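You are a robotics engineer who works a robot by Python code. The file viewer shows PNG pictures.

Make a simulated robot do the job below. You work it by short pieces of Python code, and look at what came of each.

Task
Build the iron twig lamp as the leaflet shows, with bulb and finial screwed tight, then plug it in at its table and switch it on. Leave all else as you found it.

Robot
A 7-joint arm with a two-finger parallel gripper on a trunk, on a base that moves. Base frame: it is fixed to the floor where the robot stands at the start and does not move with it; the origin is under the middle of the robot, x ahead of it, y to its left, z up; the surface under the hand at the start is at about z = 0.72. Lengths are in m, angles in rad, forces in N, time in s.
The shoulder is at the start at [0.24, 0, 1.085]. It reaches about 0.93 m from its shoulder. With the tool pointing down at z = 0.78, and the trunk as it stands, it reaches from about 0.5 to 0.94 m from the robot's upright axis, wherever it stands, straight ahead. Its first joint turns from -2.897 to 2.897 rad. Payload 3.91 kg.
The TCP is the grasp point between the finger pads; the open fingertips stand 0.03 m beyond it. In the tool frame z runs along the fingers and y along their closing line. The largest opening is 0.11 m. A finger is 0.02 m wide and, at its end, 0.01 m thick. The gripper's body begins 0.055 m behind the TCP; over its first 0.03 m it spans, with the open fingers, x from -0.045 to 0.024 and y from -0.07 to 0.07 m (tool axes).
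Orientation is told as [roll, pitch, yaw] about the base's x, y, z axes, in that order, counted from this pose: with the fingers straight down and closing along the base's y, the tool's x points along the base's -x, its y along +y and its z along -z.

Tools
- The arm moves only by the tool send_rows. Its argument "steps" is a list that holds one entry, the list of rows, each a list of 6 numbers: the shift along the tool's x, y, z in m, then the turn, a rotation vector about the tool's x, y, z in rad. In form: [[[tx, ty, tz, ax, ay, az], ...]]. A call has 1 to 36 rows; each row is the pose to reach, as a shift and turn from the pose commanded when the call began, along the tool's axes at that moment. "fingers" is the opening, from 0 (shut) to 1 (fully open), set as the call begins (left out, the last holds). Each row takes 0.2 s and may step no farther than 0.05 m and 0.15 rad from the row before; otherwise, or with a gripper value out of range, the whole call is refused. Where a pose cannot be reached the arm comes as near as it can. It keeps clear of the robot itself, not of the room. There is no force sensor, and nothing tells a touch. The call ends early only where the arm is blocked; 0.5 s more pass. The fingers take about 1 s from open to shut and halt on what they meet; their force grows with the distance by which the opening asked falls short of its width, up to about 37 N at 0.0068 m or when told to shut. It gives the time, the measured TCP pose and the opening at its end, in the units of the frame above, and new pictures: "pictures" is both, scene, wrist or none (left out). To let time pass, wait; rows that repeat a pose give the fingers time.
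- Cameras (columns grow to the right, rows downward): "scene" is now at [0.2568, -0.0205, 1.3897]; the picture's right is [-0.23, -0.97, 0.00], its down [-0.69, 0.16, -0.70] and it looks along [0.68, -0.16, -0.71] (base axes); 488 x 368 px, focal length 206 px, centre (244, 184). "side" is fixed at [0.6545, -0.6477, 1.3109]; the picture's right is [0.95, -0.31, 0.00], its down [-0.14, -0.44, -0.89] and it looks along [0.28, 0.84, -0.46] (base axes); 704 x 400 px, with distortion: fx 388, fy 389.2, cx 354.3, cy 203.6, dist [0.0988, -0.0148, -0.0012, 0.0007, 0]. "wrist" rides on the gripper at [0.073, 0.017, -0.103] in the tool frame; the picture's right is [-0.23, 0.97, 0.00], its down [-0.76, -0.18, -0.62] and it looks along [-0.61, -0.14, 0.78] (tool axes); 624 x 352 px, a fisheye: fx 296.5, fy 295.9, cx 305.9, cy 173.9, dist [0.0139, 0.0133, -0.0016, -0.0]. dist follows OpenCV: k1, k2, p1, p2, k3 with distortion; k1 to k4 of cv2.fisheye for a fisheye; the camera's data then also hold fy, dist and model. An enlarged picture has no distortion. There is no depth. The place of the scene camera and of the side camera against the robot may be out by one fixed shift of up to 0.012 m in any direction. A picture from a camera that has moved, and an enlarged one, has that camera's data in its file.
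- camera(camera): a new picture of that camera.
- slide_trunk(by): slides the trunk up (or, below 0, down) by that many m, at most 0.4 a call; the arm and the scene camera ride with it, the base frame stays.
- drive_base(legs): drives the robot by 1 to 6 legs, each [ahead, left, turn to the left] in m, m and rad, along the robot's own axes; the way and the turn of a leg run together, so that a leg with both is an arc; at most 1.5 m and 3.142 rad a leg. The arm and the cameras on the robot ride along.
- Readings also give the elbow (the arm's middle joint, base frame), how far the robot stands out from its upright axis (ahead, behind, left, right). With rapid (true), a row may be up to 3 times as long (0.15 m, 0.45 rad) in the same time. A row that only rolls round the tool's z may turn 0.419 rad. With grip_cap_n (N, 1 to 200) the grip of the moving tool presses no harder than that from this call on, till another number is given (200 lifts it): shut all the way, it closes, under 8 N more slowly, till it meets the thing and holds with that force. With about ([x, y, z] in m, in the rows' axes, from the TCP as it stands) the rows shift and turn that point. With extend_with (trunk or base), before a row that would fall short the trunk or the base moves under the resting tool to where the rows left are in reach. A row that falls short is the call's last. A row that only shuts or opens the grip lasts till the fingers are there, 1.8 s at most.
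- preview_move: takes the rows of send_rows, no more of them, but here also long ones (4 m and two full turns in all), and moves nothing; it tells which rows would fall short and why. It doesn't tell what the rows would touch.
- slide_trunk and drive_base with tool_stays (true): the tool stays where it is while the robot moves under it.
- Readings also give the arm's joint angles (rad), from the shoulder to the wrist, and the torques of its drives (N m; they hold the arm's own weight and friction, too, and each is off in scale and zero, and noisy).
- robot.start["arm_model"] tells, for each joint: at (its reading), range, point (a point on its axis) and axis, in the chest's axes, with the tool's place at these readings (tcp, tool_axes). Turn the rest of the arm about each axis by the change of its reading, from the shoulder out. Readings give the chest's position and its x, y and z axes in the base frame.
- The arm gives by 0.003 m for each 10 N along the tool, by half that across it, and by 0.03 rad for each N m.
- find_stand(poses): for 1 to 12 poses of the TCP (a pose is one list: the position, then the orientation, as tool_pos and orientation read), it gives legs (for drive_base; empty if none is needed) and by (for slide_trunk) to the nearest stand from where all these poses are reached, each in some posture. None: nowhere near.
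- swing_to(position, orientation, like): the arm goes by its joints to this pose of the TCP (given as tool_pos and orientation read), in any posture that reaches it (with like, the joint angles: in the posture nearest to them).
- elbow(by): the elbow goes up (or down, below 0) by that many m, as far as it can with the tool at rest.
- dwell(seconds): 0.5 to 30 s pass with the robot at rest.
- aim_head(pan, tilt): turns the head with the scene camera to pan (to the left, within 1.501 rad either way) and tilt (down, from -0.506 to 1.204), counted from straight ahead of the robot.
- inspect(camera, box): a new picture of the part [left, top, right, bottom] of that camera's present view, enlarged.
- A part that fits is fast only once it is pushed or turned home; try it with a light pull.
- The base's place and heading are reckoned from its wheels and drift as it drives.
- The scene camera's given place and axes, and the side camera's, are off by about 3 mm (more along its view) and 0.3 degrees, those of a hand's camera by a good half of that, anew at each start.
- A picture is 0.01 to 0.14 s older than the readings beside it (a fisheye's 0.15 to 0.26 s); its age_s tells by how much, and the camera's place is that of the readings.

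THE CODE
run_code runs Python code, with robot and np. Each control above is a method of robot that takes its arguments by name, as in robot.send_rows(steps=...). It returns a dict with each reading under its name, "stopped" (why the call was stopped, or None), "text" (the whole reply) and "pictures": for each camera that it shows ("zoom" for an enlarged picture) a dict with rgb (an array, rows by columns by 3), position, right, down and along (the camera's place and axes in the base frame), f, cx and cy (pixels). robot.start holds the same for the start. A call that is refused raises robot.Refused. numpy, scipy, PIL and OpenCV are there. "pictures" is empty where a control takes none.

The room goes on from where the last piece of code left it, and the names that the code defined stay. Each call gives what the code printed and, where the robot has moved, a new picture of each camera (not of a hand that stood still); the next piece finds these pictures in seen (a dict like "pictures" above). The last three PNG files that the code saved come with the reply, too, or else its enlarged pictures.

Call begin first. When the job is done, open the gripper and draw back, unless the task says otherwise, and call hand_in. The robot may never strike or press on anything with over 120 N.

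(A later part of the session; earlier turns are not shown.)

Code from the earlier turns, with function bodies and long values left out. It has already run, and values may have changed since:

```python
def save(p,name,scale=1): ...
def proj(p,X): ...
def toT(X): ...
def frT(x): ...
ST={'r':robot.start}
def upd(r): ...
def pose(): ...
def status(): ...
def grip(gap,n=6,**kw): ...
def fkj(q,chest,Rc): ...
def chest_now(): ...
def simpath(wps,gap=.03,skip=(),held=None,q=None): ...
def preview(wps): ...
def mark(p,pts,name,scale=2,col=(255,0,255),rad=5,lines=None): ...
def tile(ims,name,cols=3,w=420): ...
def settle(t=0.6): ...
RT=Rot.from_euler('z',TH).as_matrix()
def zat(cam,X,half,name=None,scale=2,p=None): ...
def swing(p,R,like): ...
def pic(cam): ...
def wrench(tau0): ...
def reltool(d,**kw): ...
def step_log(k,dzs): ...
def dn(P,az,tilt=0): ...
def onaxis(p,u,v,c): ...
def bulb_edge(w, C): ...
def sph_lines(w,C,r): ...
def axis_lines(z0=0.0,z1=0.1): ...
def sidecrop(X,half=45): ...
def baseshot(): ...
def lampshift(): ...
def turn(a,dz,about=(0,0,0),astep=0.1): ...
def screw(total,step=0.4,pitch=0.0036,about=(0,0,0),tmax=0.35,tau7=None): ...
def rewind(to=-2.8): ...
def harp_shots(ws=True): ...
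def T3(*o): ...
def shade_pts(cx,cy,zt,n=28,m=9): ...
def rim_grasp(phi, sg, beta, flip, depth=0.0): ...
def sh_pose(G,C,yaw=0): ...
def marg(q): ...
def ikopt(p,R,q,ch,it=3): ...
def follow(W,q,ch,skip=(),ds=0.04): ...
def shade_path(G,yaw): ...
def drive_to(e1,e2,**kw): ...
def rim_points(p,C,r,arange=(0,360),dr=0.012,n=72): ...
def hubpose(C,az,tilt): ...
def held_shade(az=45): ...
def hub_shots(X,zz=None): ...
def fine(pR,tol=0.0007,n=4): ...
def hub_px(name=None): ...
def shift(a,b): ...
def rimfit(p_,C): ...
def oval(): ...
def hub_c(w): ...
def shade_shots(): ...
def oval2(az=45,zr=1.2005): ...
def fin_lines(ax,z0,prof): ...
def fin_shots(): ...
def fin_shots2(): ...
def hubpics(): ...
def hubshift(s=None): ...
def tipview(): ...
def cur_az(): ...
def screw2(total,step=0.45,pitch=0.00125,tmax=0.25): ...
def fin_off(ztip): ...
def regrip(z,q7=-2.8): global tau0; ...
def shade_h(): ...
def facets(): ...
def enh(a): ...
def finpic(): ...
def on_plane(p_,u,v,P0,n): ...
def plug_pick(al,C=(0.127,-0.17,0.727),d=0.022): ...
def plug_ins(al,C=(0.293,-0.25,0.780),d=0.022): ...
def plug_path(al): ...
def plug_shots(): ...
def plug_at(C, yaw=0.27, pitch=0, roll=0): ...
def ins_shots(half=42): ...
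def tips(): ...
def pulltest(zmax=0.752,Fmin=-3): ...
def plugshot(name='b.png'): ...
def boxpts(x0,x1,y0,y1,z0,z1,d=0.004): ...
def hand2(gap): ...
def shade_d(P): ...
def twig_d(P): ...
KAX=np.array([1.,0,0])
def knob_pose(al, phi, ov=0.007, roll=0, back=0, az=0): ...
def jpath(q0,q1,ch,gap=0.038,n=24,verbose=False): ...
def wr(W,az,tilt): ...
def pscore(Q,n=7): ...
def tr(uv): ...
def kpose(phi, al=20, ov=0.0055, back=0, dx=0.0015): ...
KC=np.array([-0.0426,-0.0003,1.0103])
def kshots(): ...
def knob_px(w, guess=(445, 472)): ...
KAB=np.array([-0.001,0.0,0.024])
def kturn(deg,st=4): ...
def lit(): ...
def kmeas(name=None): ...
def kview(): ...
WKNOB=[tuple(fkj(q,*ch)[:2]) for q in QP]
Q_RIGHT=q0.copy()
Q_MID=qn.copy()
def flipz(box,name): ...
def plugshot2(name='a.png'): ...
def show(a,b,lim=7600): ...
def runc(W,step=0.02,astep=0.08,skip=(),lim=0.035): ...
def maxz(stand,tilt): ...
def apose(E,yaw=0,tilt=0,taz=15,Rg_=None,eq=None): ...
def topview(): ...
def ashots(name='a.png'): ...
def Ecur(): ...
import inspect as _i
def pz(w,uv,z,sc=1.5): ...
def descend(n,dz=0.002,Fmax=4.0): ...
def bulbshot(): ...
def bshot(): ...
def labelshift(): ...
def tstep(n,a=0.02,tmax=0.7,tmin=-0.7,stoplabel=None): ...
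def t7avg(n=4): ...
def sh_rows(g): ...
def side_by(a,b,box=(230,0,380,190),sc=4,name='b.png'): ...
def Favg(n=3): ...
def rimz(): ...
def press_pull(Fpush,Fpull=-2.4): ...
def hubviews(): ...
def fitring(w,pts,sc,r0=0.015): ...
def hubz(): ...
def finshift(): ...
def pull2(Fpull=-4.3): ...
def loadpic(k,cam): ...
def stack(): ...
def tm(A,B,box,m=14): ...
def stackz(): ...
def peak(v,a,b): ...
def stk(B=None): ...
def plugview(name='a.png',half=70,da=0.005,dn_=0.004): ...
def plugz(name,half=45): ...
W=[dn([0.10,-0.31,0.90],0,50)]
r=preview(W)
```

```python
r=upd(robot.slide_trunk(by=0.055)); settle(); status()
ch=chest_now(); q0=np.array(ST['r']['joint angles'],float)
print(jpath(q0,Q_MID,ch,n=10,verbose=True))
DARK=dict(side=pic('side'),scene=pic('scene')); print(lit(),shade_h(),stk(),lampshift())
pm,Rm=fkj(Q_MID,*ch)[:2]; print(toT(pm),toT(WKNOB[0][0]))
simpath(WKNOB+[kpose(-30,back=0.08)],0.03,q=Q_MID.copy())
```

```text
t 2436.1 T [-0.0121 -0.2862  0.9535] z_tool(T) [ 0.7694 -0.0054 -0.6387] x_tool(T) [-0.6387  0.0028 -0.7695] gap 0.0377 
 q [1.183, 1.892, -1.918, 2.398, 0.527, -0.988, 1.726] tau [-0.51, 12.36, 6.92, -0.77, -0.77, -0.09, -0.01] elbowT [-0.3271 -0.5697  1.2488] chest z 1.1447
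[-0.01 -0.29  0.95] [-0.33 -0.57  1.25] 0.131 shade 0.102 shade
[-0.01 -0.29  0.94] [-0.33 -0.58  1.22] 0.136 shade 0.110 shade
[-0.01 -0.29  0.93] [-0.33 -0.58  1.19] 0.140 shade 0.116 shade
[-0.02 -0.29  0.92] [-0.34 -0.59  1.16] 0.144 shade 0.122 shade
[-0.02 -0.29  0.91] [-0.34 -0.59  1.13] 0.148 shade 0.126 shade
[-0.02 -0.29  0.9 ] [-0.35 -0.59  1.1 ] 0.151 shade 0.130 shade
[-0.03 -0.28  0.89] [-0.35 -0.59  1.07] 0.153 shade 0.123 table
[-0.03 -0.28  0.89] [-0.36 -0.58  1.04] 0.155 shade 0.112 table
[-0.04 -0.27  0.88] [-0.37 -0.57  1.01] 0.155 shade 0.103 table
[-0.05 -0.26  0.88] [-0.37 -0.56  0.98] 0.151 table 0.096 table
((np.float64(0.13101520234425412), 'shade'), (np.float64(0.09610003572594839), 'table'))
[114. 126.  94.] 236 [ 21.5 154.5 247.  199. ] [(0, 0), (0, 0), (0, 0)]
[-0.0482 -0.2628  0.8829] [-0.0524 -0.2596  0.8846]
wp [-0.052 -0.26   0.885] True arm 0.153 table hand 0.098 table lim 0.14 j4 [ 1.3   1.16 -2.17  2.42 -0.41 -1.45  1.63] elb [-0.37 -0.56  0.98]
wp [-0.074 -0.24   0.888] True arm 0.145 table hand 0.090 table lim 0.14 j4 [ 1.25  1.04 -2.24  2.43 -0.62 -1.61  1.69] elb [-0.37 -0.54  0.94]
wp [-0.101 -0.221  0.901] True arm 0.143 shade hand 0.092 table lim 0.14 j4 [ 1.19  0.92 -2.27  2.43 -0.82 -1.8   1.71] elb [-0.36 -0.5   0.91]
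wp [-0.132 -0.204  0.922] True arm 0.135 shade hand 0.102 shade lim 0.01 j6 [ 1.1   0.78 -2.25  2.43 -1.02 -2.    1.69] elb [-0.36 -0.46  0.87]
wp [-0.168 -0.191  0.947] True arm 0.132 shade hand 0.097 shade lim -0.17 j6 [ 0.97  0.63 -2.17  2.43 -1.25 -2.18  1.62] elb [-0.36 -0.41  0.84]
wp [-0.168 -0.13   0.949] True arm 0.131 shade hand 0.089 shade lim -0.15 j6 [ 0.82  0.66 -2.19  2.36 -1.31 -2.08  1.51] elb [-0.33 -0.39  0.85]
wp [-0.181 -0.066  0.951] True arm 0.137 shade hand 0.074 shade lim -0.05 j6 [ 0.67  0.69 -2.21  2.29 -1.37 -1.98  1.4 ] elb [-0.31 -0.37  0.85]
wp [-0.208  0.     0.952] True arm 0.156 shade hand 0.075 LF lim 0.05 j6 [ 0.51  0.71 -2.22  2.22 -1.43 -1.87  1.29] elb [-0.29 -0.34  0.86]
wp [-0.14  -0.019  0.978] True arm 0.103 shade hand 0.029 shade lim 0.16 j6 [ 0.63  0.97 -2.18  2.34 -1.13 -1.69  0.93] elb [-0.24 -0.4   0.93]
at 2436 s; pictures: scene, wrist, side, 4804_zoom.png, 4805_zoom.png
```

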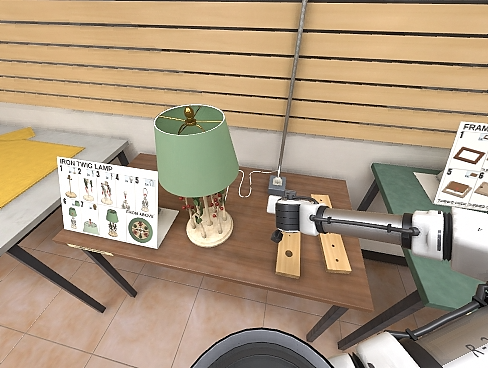

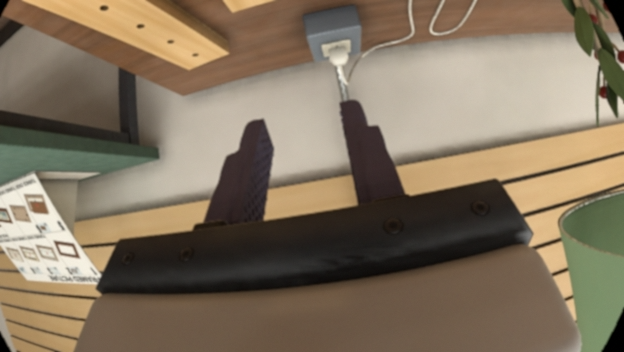

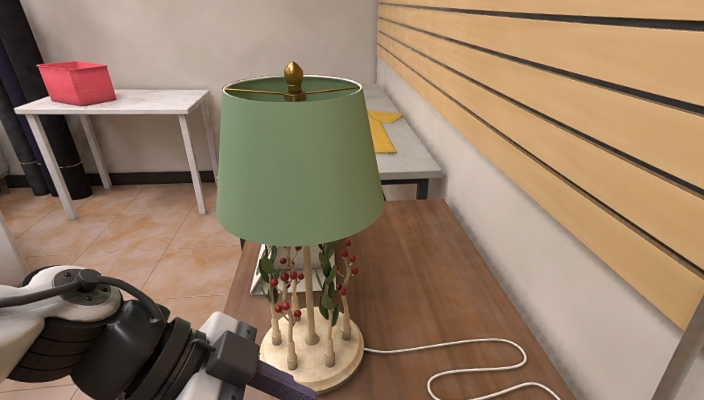

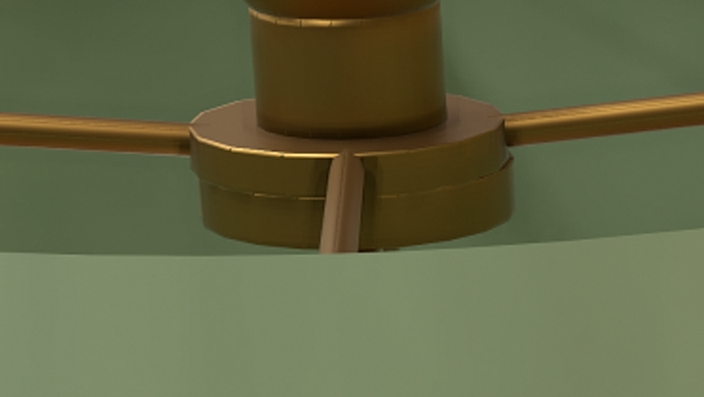

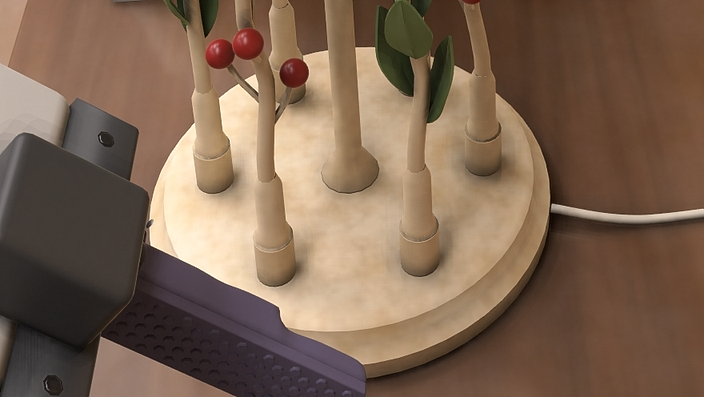

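```python
r=swing(pm,Rm,Q_MID); settle(); status(); print(r['stopped'])
qn_=np.array(ST['r']['joint angles'],float)
if not r['stopped'] and np.abs(qn_-Q_MID).max()<0.35:
    W=WKNOB+[kpose(0,back=0.10)]
    r=preview(W+[kpose(-30,back=0.08),kpose(-30,back=0.025),kpose(-30,ov=0.006,dx=0.001),kpose(30,ov=0.006,dx=0.001)])
    if 'every row is in reach' in r['text']:
        ok=runc(W,step=0.02,astep=0.08,lim=0.04)
        w=zat('wrist',frT(KC),40); mark(w,[frT(KC)],'a.png',1.5)
```

```text
t 2439.7 T [-0.0477 -0.262   0.8824] z_tool(T) [ 0.9407 -0.1647 -0.2965] x_tool(T) [-0.2811  0.1105 -0.9533] gap 0.0377 
 q [1.299, 1.159, -2.169, 2.41, -0.412, -1.433, 1.639] tau [-0.26, 9.4, 6.28, 4.92, -1.15, 0.07, -0.01] elbowT [-0.3747 -0.5602  0.984 ] chest z 1.145
None
every row is in reach
t 2449.7 T [-0.1578 -0.0026  0.9681] z_tool(T) [0.9374 0.0001 0.3483] x_tool(T) [ 0.3483 -0.0031 -0.9374] gap 0.0377 
 q [0.836, 0.496, -2.197, 2.21, -1.494, -1.461, 1.281] tau [-0.11, 2.95, 3.1, 7.44, -1.1, 0.37, 0.03] elbowT [-0.3679 -0.3558  0.8195] chest z 1.1446
(np.float64(0.1252348682707286), 'shade')
at 2450 s; pictures: scene, wrist, side, a.png
```

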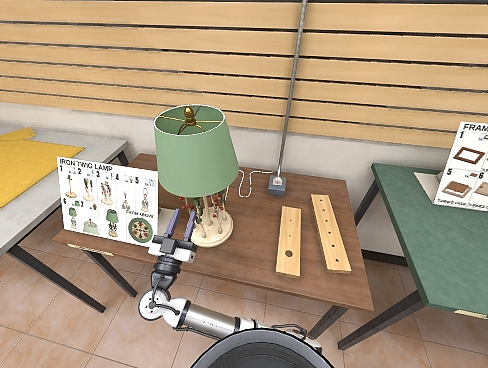

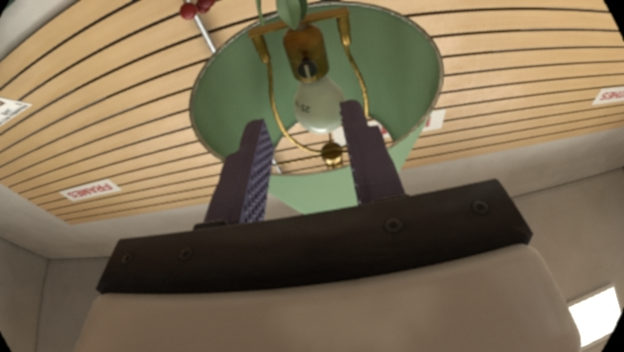

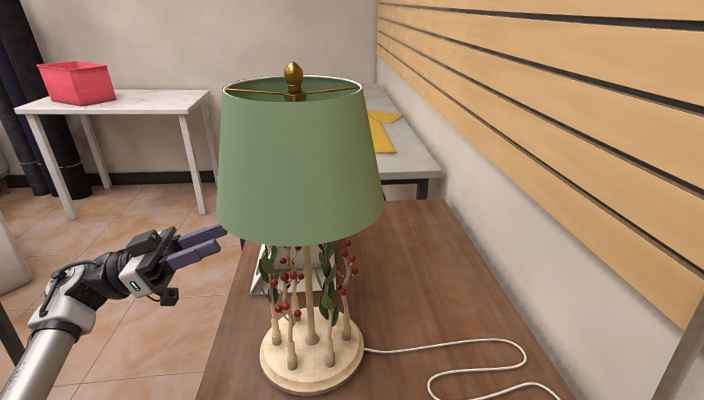

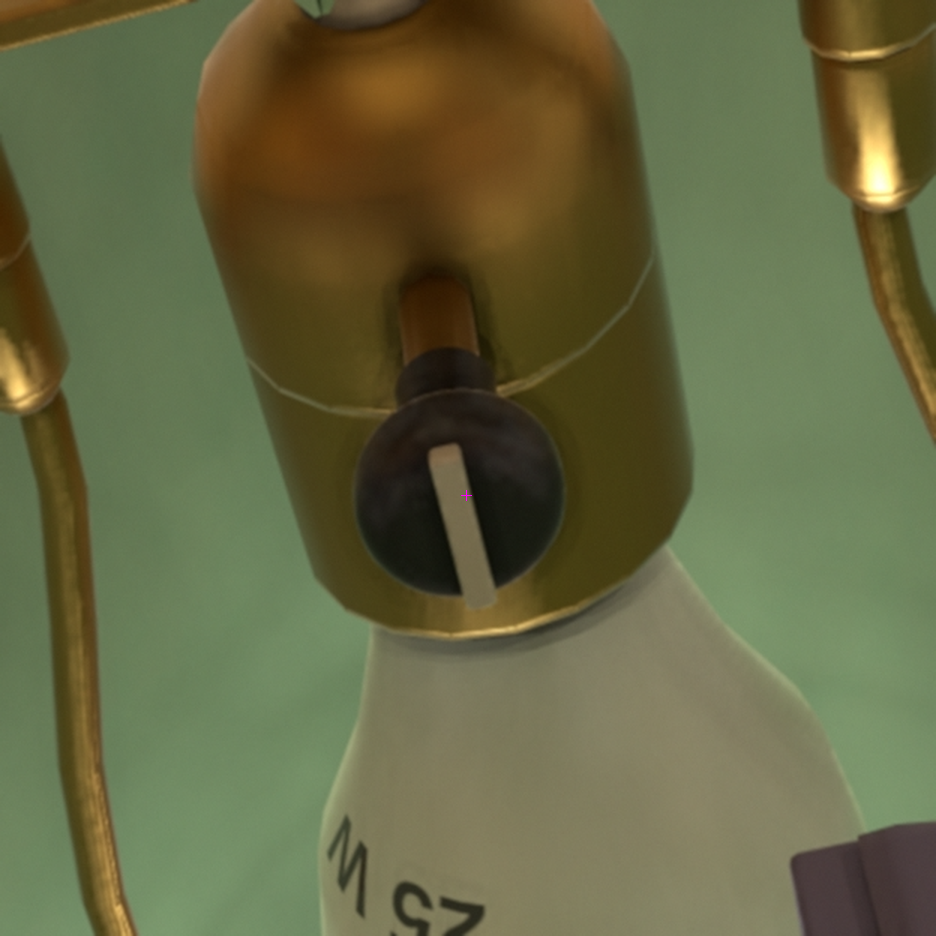

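```python
DARK['under']=pic('wrist'); DARK['upose']=pose()
X=on_plane(w,460/1.5,493/1.5,frT(KC),RT[:,0]); print(toT(X)-KC)
grip(0.028,4)
W=[kpose(-30,back=0.08),kpose(-30,back=0.025,ov=0.006,dx=0.001)]
simpath(W,0.028,skip=('sock',)); ok=runc(W,step=0.01,astep=0.08,skip=('sock',))
w=zat('wrist',frT(KC+[-0.012,0,-0.003]),50); mark(w,[frT(KC)],'a.png',1.5)
s_=zat('side',frT([-0.11,0,1.0]),70); save(s_,'b.png',1.3)
```

```text
[-0.     -0.0005 -0.0004]
wp [-0.14  -0.019  0.978] True arm 0.103 shade hand 0.029 shade lim 0.23 j4 [ 0.9   0.69 -2.22  2.34 -1.28 -1.37  0.81] elb [-0.34 -0.41  0.85]
wp [-0.088 -0.009  0.995] True arm 0.052 shade hand 0.017 LF lim 0.25 j4 [ 0.83  0.66 -2.01  2.27 -1.17 -1.25  0.78] elb [-0.33 -0.39  0.85]
t 2455.3 T [-0.0889 -0.0109  0.9934] z_tool(T) [0.9388 0.1741 0.2973] x_tool(T) [ 0.3445 -0.4677 -0.814 ] gap 0.0278 
 q [0.838, 0.672, -2.019, 2.265, -1.171, -1.255, 0.798] tau [-0.12, 6.17, 4.36, 6.51, -1.12, 0.29, 0.0] elbowT [-0.3266 -0.3966  0.8564] chest z 1.1451
(np.float64(0.053390173388687984), 'shade')
at 2455 s; pictures: scene, wrist, side, a.png, b.png
```

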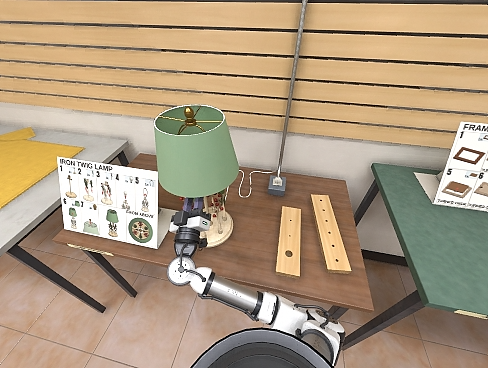

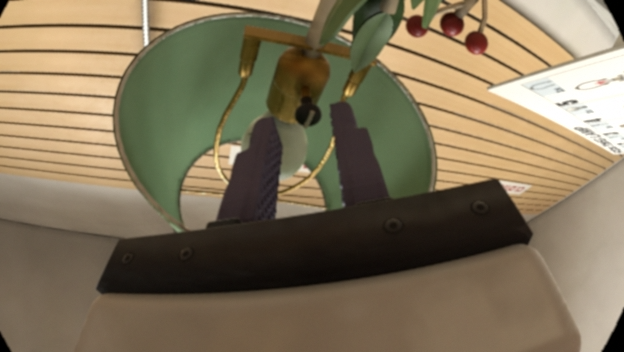

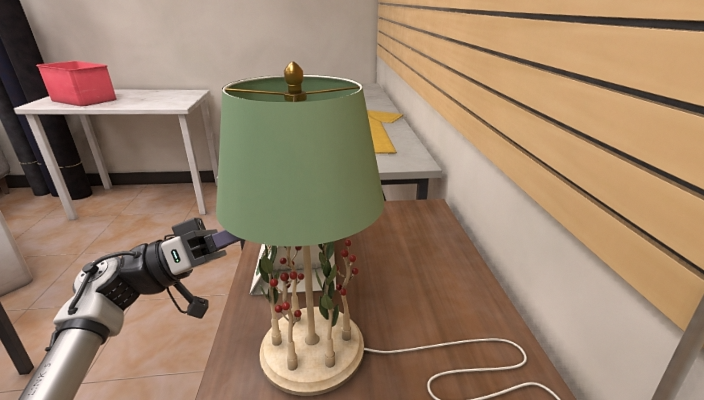

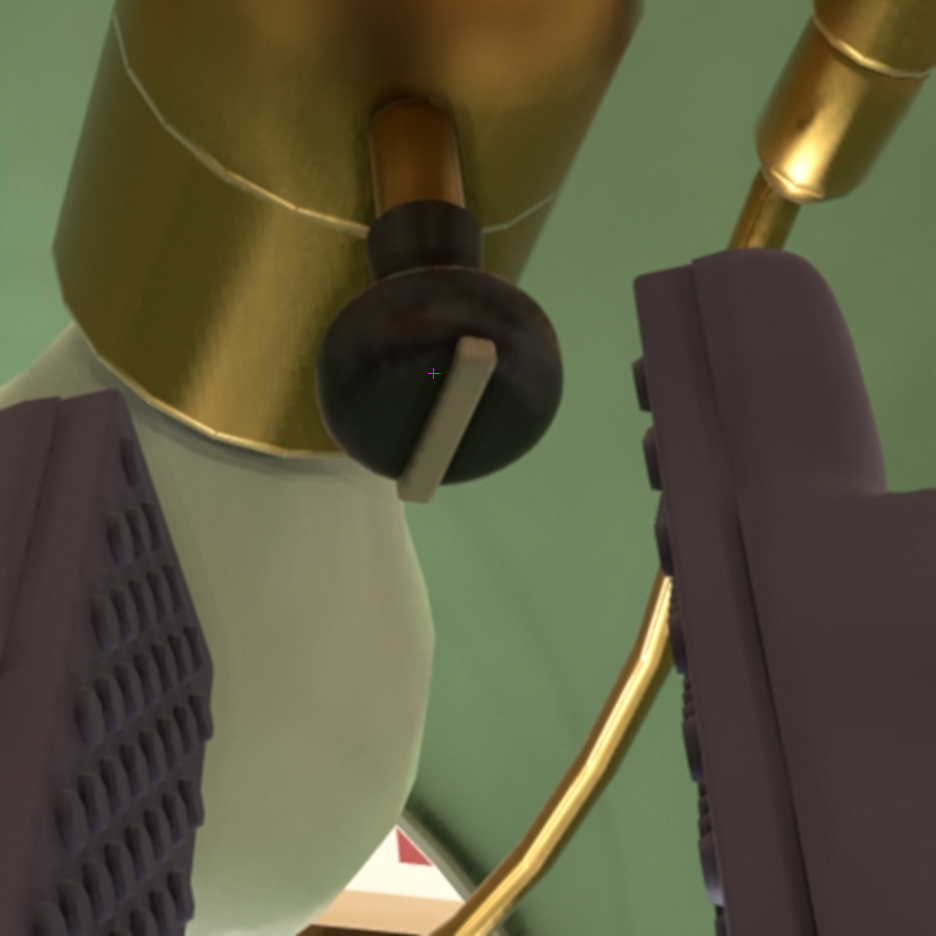

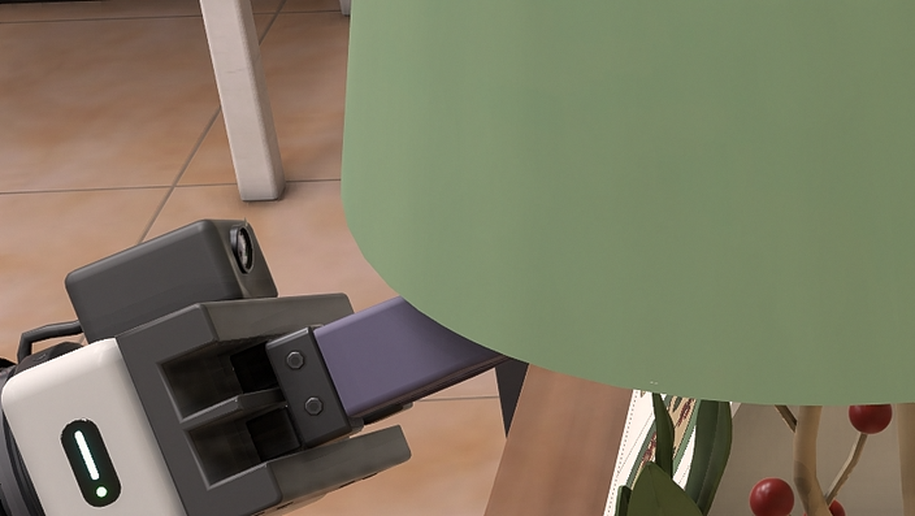

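```python
tau0=np.array(ST['r']['joint torques'])
reltool([0.0,0.0008,0.025],step=0.006); status(); print(wrench(tau0))
w=kshots(); print(lampshift(),stk()); print(KAB,KAX)
```

```text
t 2457.2 T [-0.0649 -0.0061  1.001 ] z_tool(T) [0.9388 0.1741 0.2973] x_tool(T) [ 0.3445 -0.4677 -0.814 ] gap 0.0278 
 q [0.789, 0.663, -1.923, 2.225, -1.129, -1.213, 0.789] tau [-0.14, 6.73, 4.83, 6.47, -1.02, 0.31, -0.04] elbowT [-0.3176 -0.3872  0.8571] chest z 1.1451
[-2.1889 -1.3829 -1.336 ]
knob in tool (model) [-0.0026  0.0004  0.0247]
[(0, 0), (0, 0), (0, 0)] [ 21.5 154.5 247.  198.7]
[-0.001  0.     0.024] [1. 0. 0.]
at 2457 s; pictures: scene, wrist, side, a.png, b.png
```

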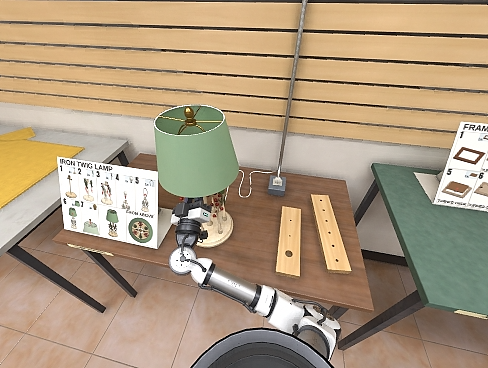

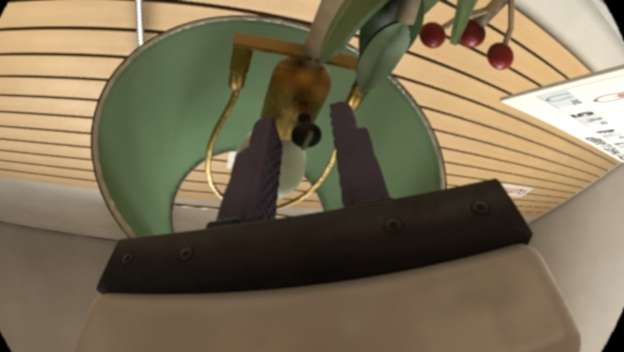

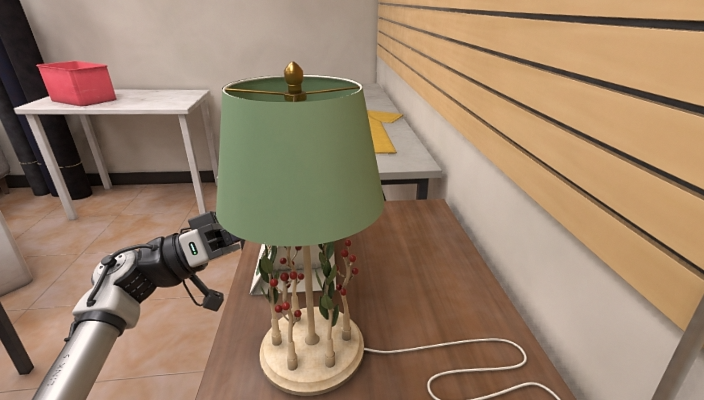

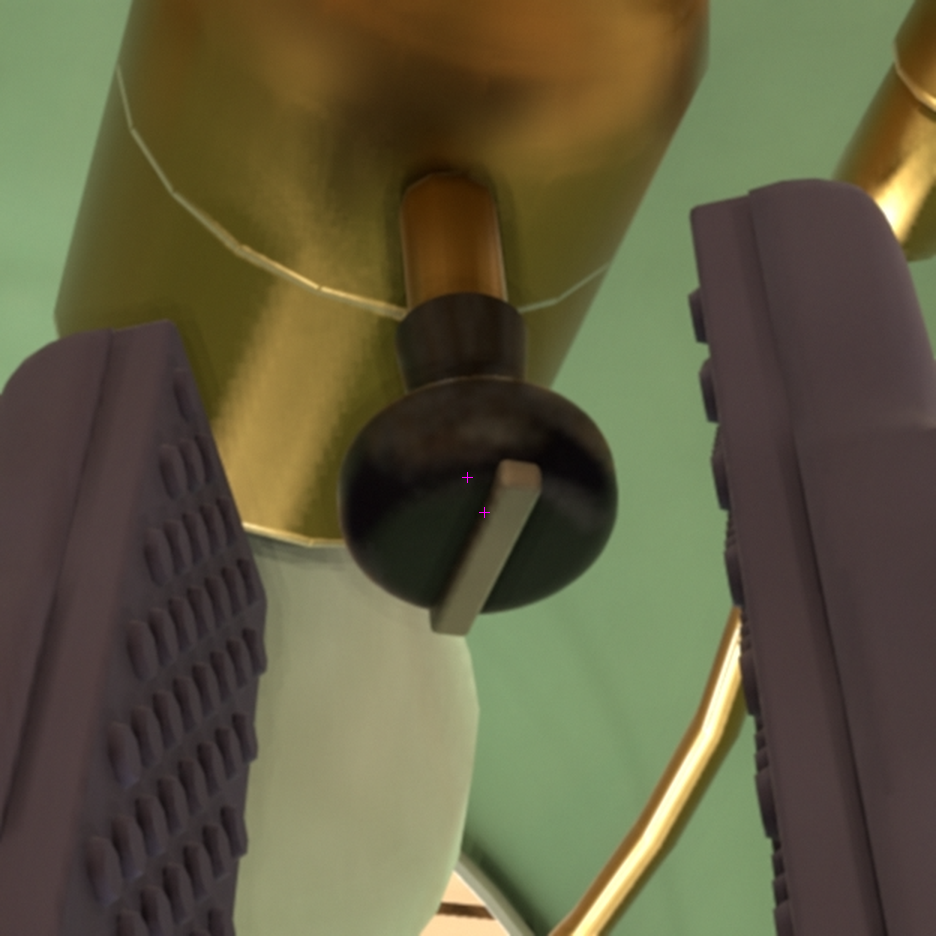

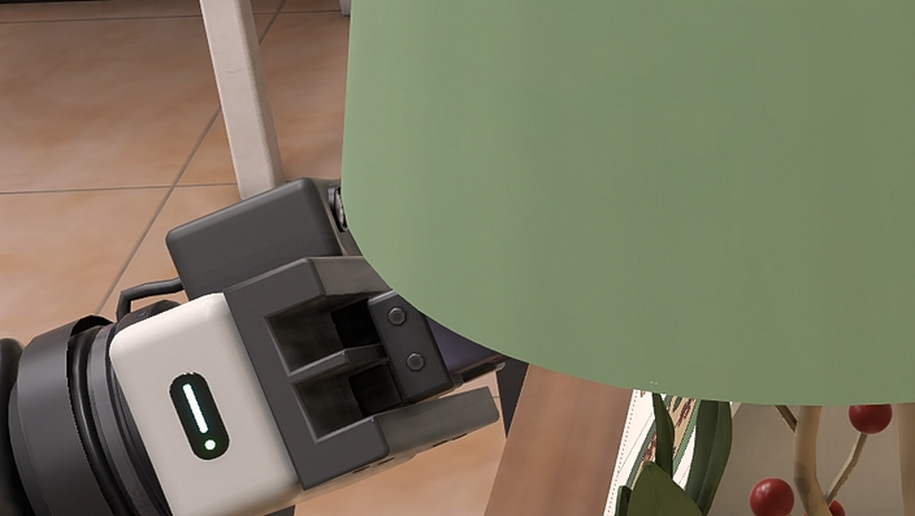

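```python
tau0=np.array(ST['r']['joint torques'])
grip(0.0,7,grip_cap_n=6); settle(); grip(0.0,3,grip_cap_n=12); settle(); print(ST['r']['finger_gap'])
ims=[kview()]
for d in (14,14,14,14):
    kturn(d); ims.append(kview()); print(lit(),stk())
grip(0.026,5); settle(); ims.append(kview())
tile(ims,'c.png',3,400)
```

```text
0.0154
phi -16.1 knob pt [-0.0435 -0.0015  1.0086] gap 0.0154 tau7 0.0 F [4.  4.3 1.5] None [(0, 0), (0, 0), (0, 0)]
[115. 128.  95.] [ 20.6 154.3 246.8 199. ]
phi -2.2 knob pt [-0.0437 -0.      1.0088] gap 0.0154 tau7 0.03 F [10.   9.5  4. ] None [(0, 0), (0, 0), (0, 0)]
[115. 128.  95.] [ 21.  154.3 246.9 199. ]
phi 12.0 knob pt [-0.0437 -0.0002  1.0084] gap 0.0154 tau7 0.03 F [9.7 8.5 3.4] None [(0, 0), (0, 0), (0, 0)]
[115. 128.  95.] [ 21.  154.4 247.  199. ]
phi 25.7 knob pt [-0.0429  0.0013  1.0078] gap 0.0154 tau7 0.02 F [6.9 8.5 2.7] None [(0, 0), (0, 0), (0, 0)]
[115. 128.  95.] [ 21.2 154.4 247.1 198.9]
at 2472 s; pictures: scene, wrist, side, c.png
```

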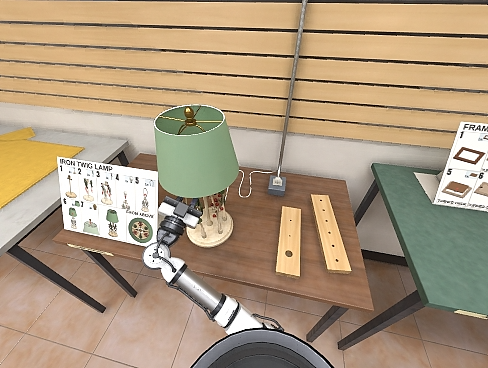

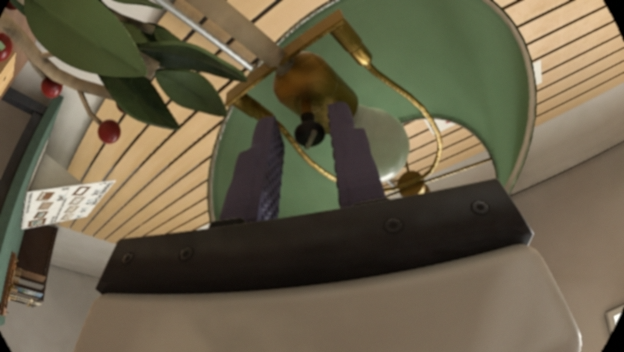

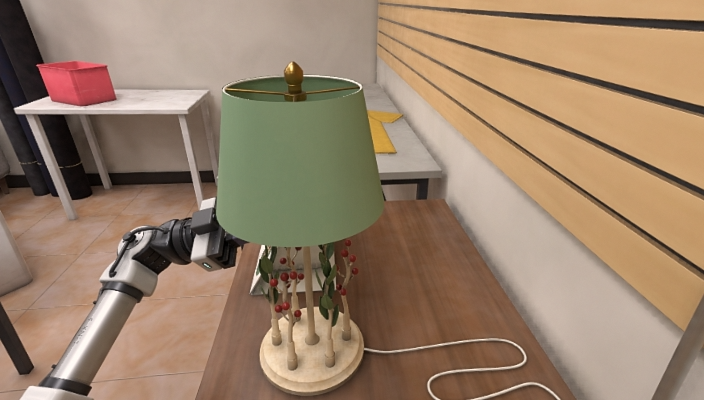

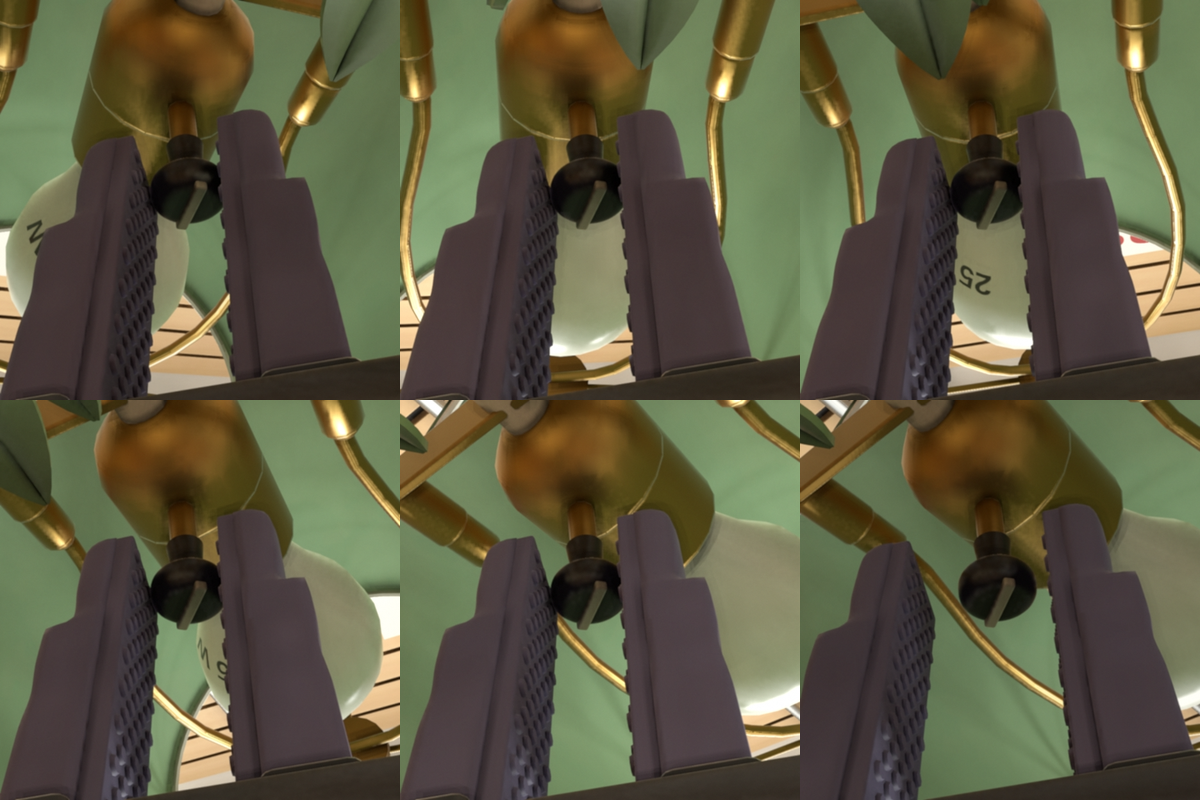

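```python
kturn(-46,st=5); w=kshots()
```

```text
phi -19.9 knob pt [-0.0424 -0.0032  1.0085] gap 0.0256 tau7 0.1 F [4.5 2.4 1.5] None [(0, 0), (0, 0), (0, 0)]
knob in tool (model) [-0.0036  0.0021  0.0247]
at 2475 s; pictures: scene, wrist, side, a.png, b.png
```

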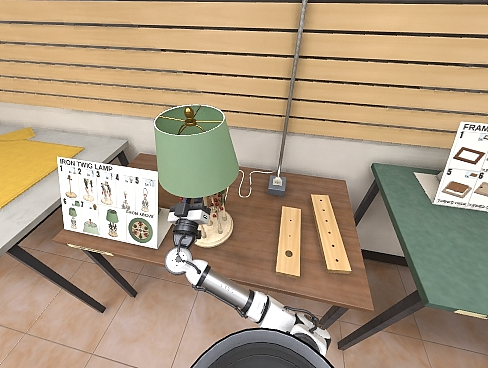

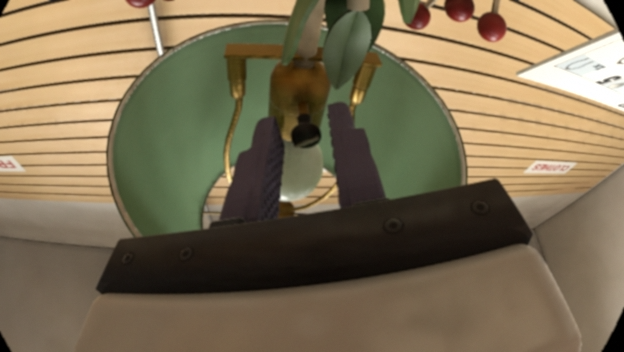

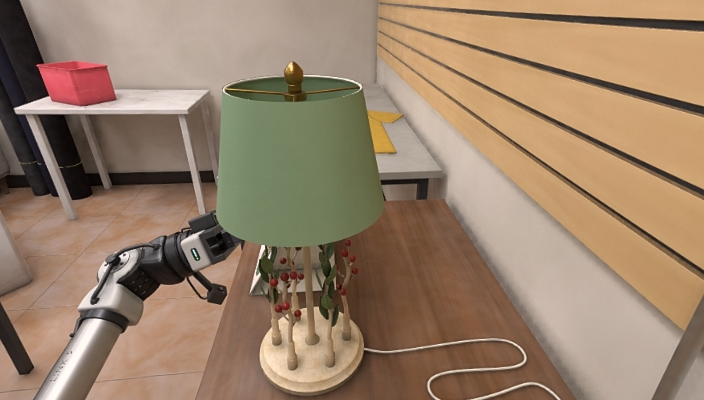

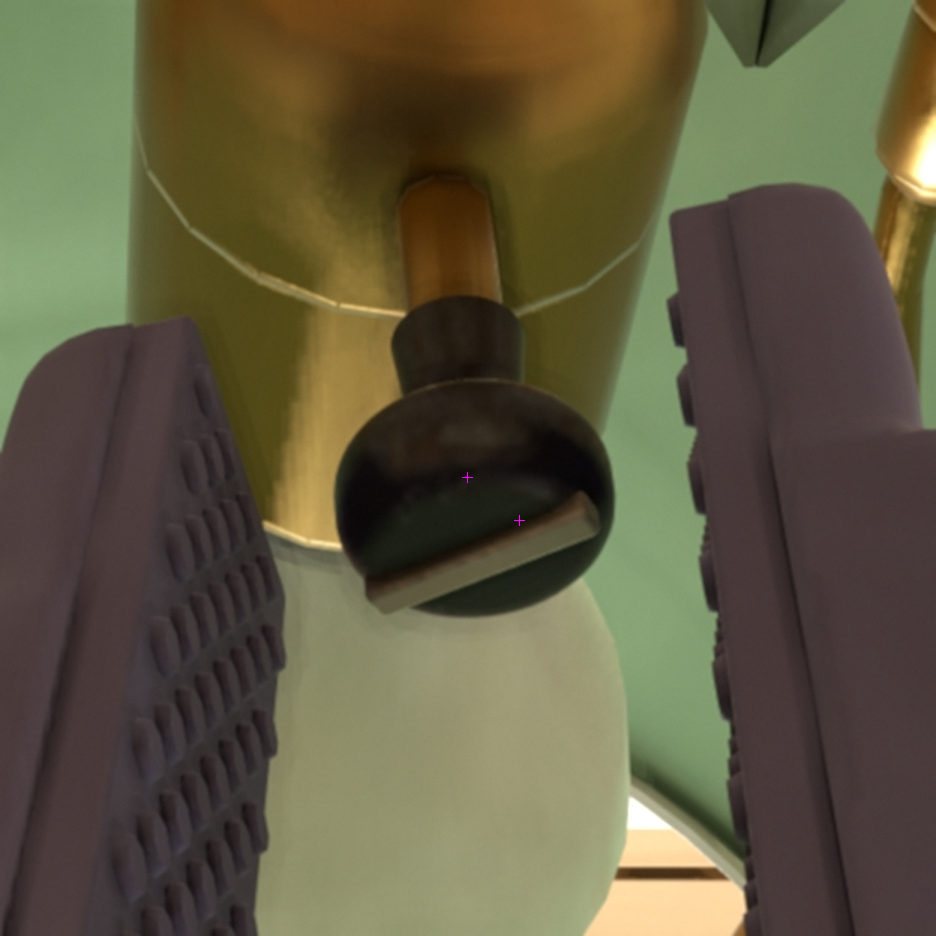

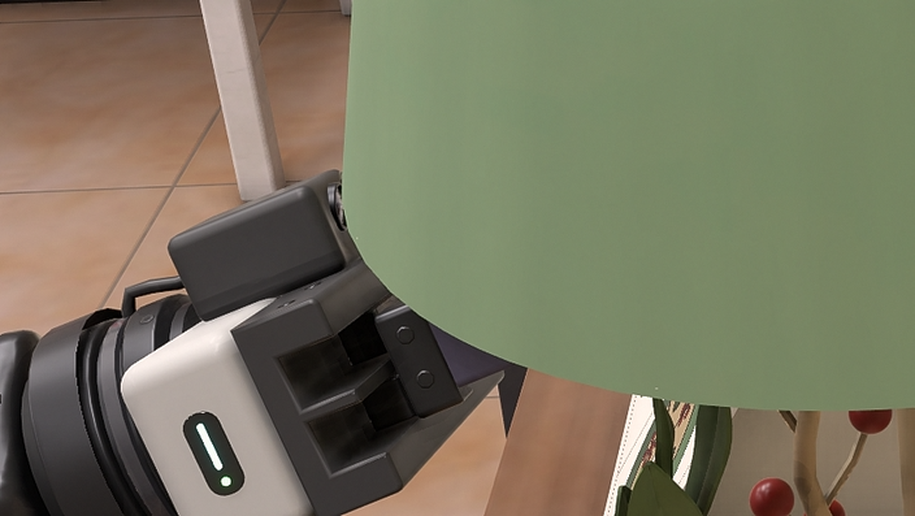

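```python
tau0=np.array(ST['r']['joint torques'])
grip(0.0,7,grip_cap_n=6); settle(); grip(0.0,3,grip_cap_n=12); settle(); print(ST['r']['finger_gap'])
ims=[kview()]
for d in (14,14,7,6):
    kturn(d); ims.append(kview()); print(lit(),stk())
grip(0.028,5); settle(); ims.append(kview())
tile(ims,'c.png',3,400); w=kshots()
```

```text
0.0157
phi -6.2 knob pt [-0.0427 -0.0004  1.0096] gap 0.0157 tau7 -0.01 F [3.6 2.9 1. ] None [(0, 0), (0, 0), (0, 0)]
[115. 128.  95.] [ 21.  154.4 246.9 198.9]
phi 7.9 knob pt [-0.0442 -0.0003  1.0082] gap 0.0157 tau7 0.04 F [5.7 6.9 3.7] None [(0, 0), (0, 0), (0, 0)]
[115. 128.  95.] [ 21.2 154.4 247.  198.9]
phi 14.9 knob pt [-0.0439  0.0018  1.0105] gap 0.0157 tau7 0.02 F [7.  6.7 3.6] None [(0, 0), (0, 0), (0, 0)]
[115. 128.  95.] [ 21.2 154.4 247.  198.9]
phi 20.8 knob pt [-0.0431  0.001   1.008 ] gap 0.0157 tau7 0.05 F [3.9 4.8 1.2] None [(0, 0), (0, 0), (0, 0)]
[115. 128.  95.] [ 21.3 154.4 247.1 199. ]
knob in tool (model) [-0.0026  0.0003  0.0256]
at 2488 s; pictures: scene, wrist, side, c.png, a.png, b.png
```

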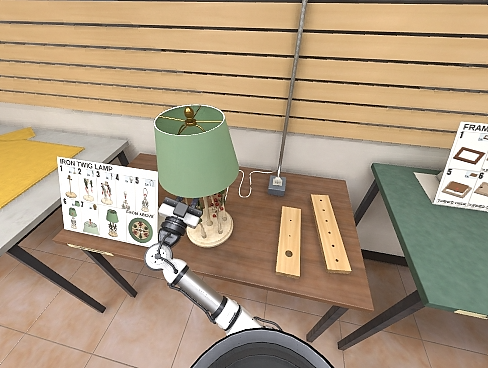

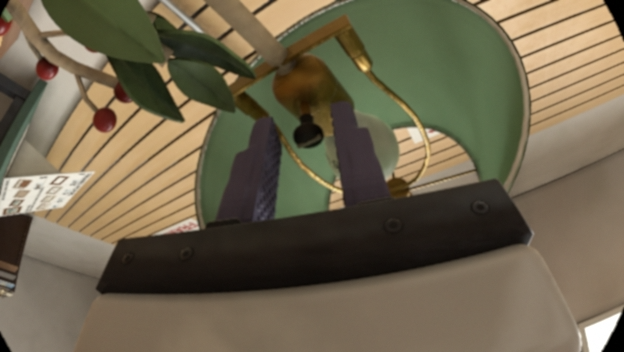

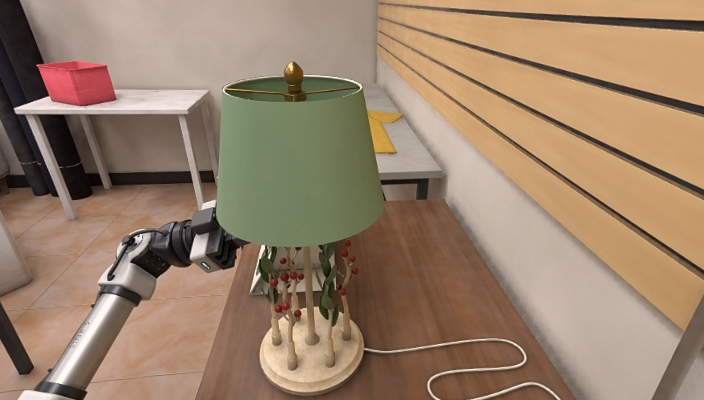

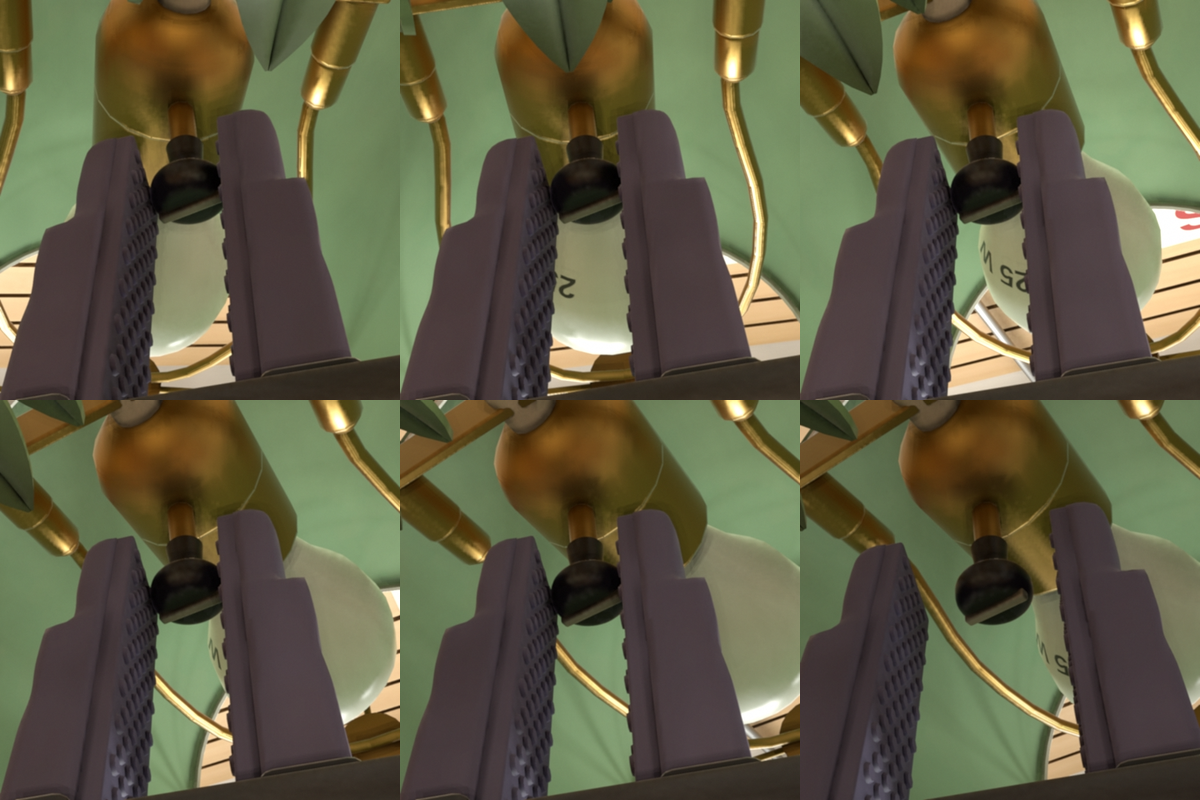

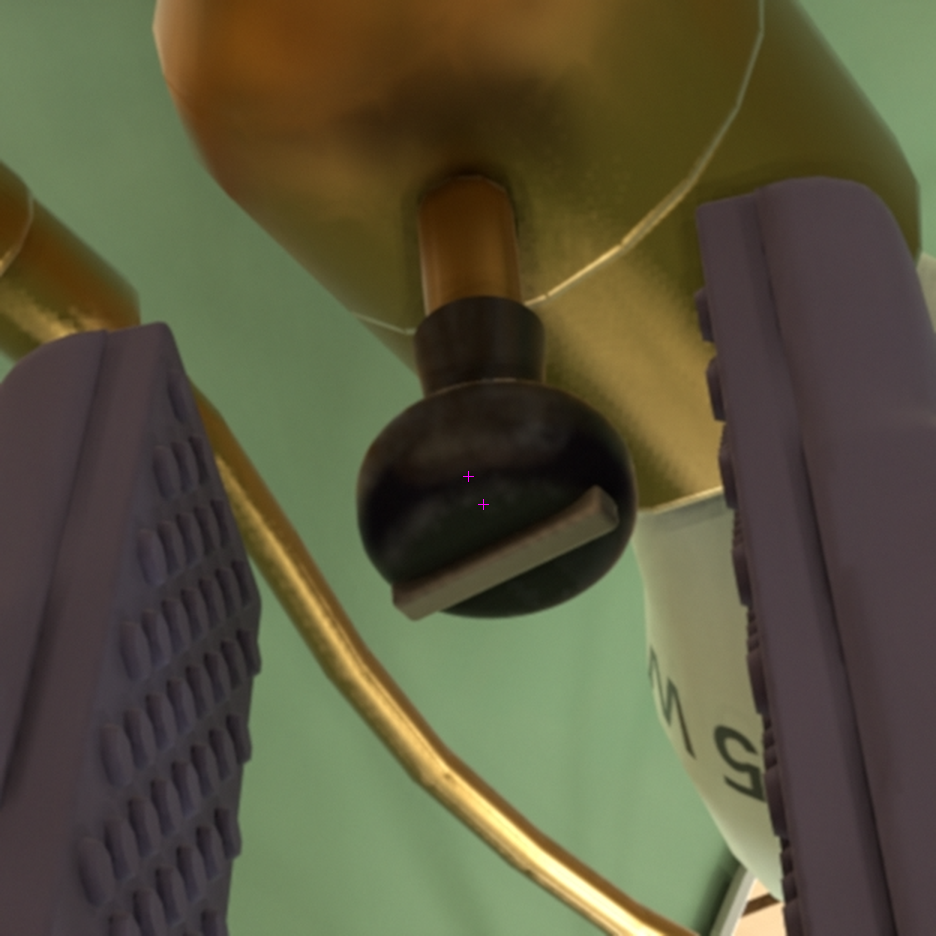

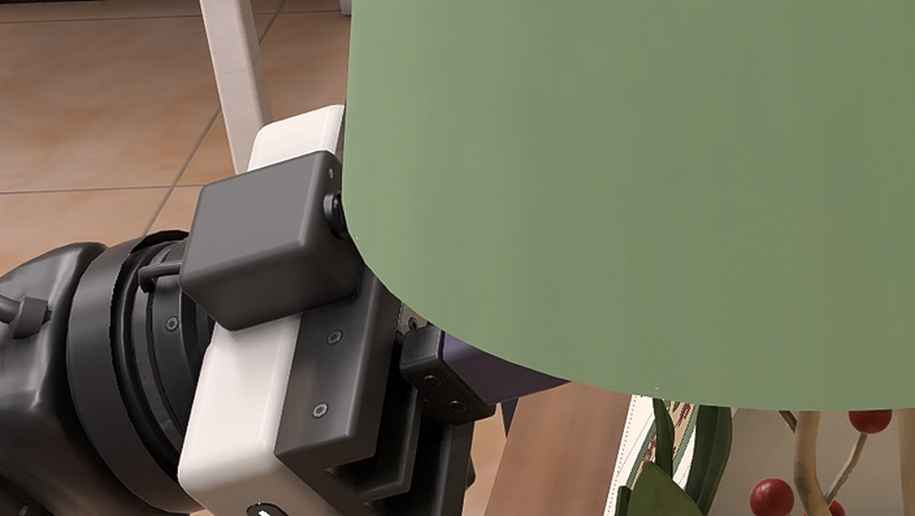

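```python
kturn(-20,st=5)
reltool([0,0,-0.03]); 
ok=runc([DARK['upose']],step=0.01,astep=0.08,skip=('sock',))
on=pic('wrist'); w=zat('wrist',frT(KC),40); mark(w,[frT(KC)],'b.png',1.5)
def patch(p_,X,h=3):
    u,v=proj(p_,X)[0]; u,v=int(u),int(v); return p_['rgb'][v-h:v+h+1,u-h:u+h+1].reshape(-1,3).mean(0).round(1)
for nm,X in (('bulb',[-0.028,0.005,1.098]),('shade in',[0.09,0.07,1.08]),('socket',[-0.018,0.005,1.03])):
    print(nm,patch(DARK['under'],frT(X)),patch(on,frT(X)))
print('wall',DARK['under']['rgb'][40:80,480:540].reshape(-1,3).mean(0),on['rgb'][40:80,480:540].reshape(-1,3).mean(0))
side_by(DARK['under'],on,box=(170,0,460,215),sc=2,name='a.png')
show(226,228)
```

```text
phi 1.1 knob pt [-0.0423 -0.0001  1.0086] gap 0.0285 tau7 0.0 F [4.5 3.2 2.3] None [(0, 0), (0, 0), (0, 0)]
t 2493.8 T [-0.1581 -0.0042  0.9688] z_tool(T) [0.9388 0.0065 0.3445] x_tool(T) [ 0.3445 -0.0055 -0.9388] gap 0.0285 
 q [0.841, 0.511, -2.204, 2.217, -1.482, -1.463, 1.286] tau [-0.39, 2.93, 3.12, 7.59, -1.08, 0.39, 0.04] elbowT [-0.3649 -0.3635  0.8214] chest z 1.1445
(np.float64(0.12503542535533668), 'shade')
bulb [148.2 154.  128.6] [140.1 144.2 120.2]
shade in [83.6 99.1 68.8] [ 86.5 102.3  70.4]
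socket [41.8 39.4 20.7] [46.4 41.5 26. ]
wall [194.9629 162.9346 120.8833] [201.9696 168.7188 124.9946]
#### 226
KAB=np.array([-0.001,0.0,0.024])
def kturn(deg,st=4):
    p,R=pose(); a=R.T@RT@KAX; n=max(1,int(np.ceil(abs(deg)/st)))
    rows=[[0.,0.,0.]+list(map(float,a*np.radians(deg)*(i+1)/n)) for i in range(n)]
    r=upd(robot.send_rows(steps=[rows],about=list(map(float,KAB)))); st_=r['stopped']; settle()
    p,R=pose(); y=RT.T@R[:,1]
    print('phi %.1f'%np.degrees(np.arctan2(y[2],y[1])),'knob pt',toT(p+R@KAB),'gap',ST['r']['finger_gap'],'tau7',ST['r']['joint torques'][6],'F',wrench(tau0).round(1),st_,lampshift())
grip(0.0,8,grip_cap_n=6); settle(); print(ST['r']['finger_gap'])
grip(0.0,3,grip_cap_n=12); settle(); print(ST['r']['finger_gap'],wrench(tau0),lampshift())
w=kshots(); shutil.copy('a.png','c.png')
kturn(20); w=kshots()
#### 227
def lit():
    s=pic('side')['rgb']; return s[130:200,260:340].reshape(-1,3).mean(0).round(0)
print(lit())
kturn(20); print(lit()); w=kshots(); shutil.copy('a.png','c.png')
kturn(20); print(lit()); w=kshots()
at 2494 s; pictures: scene, wrist, side, b.png, a.png
```

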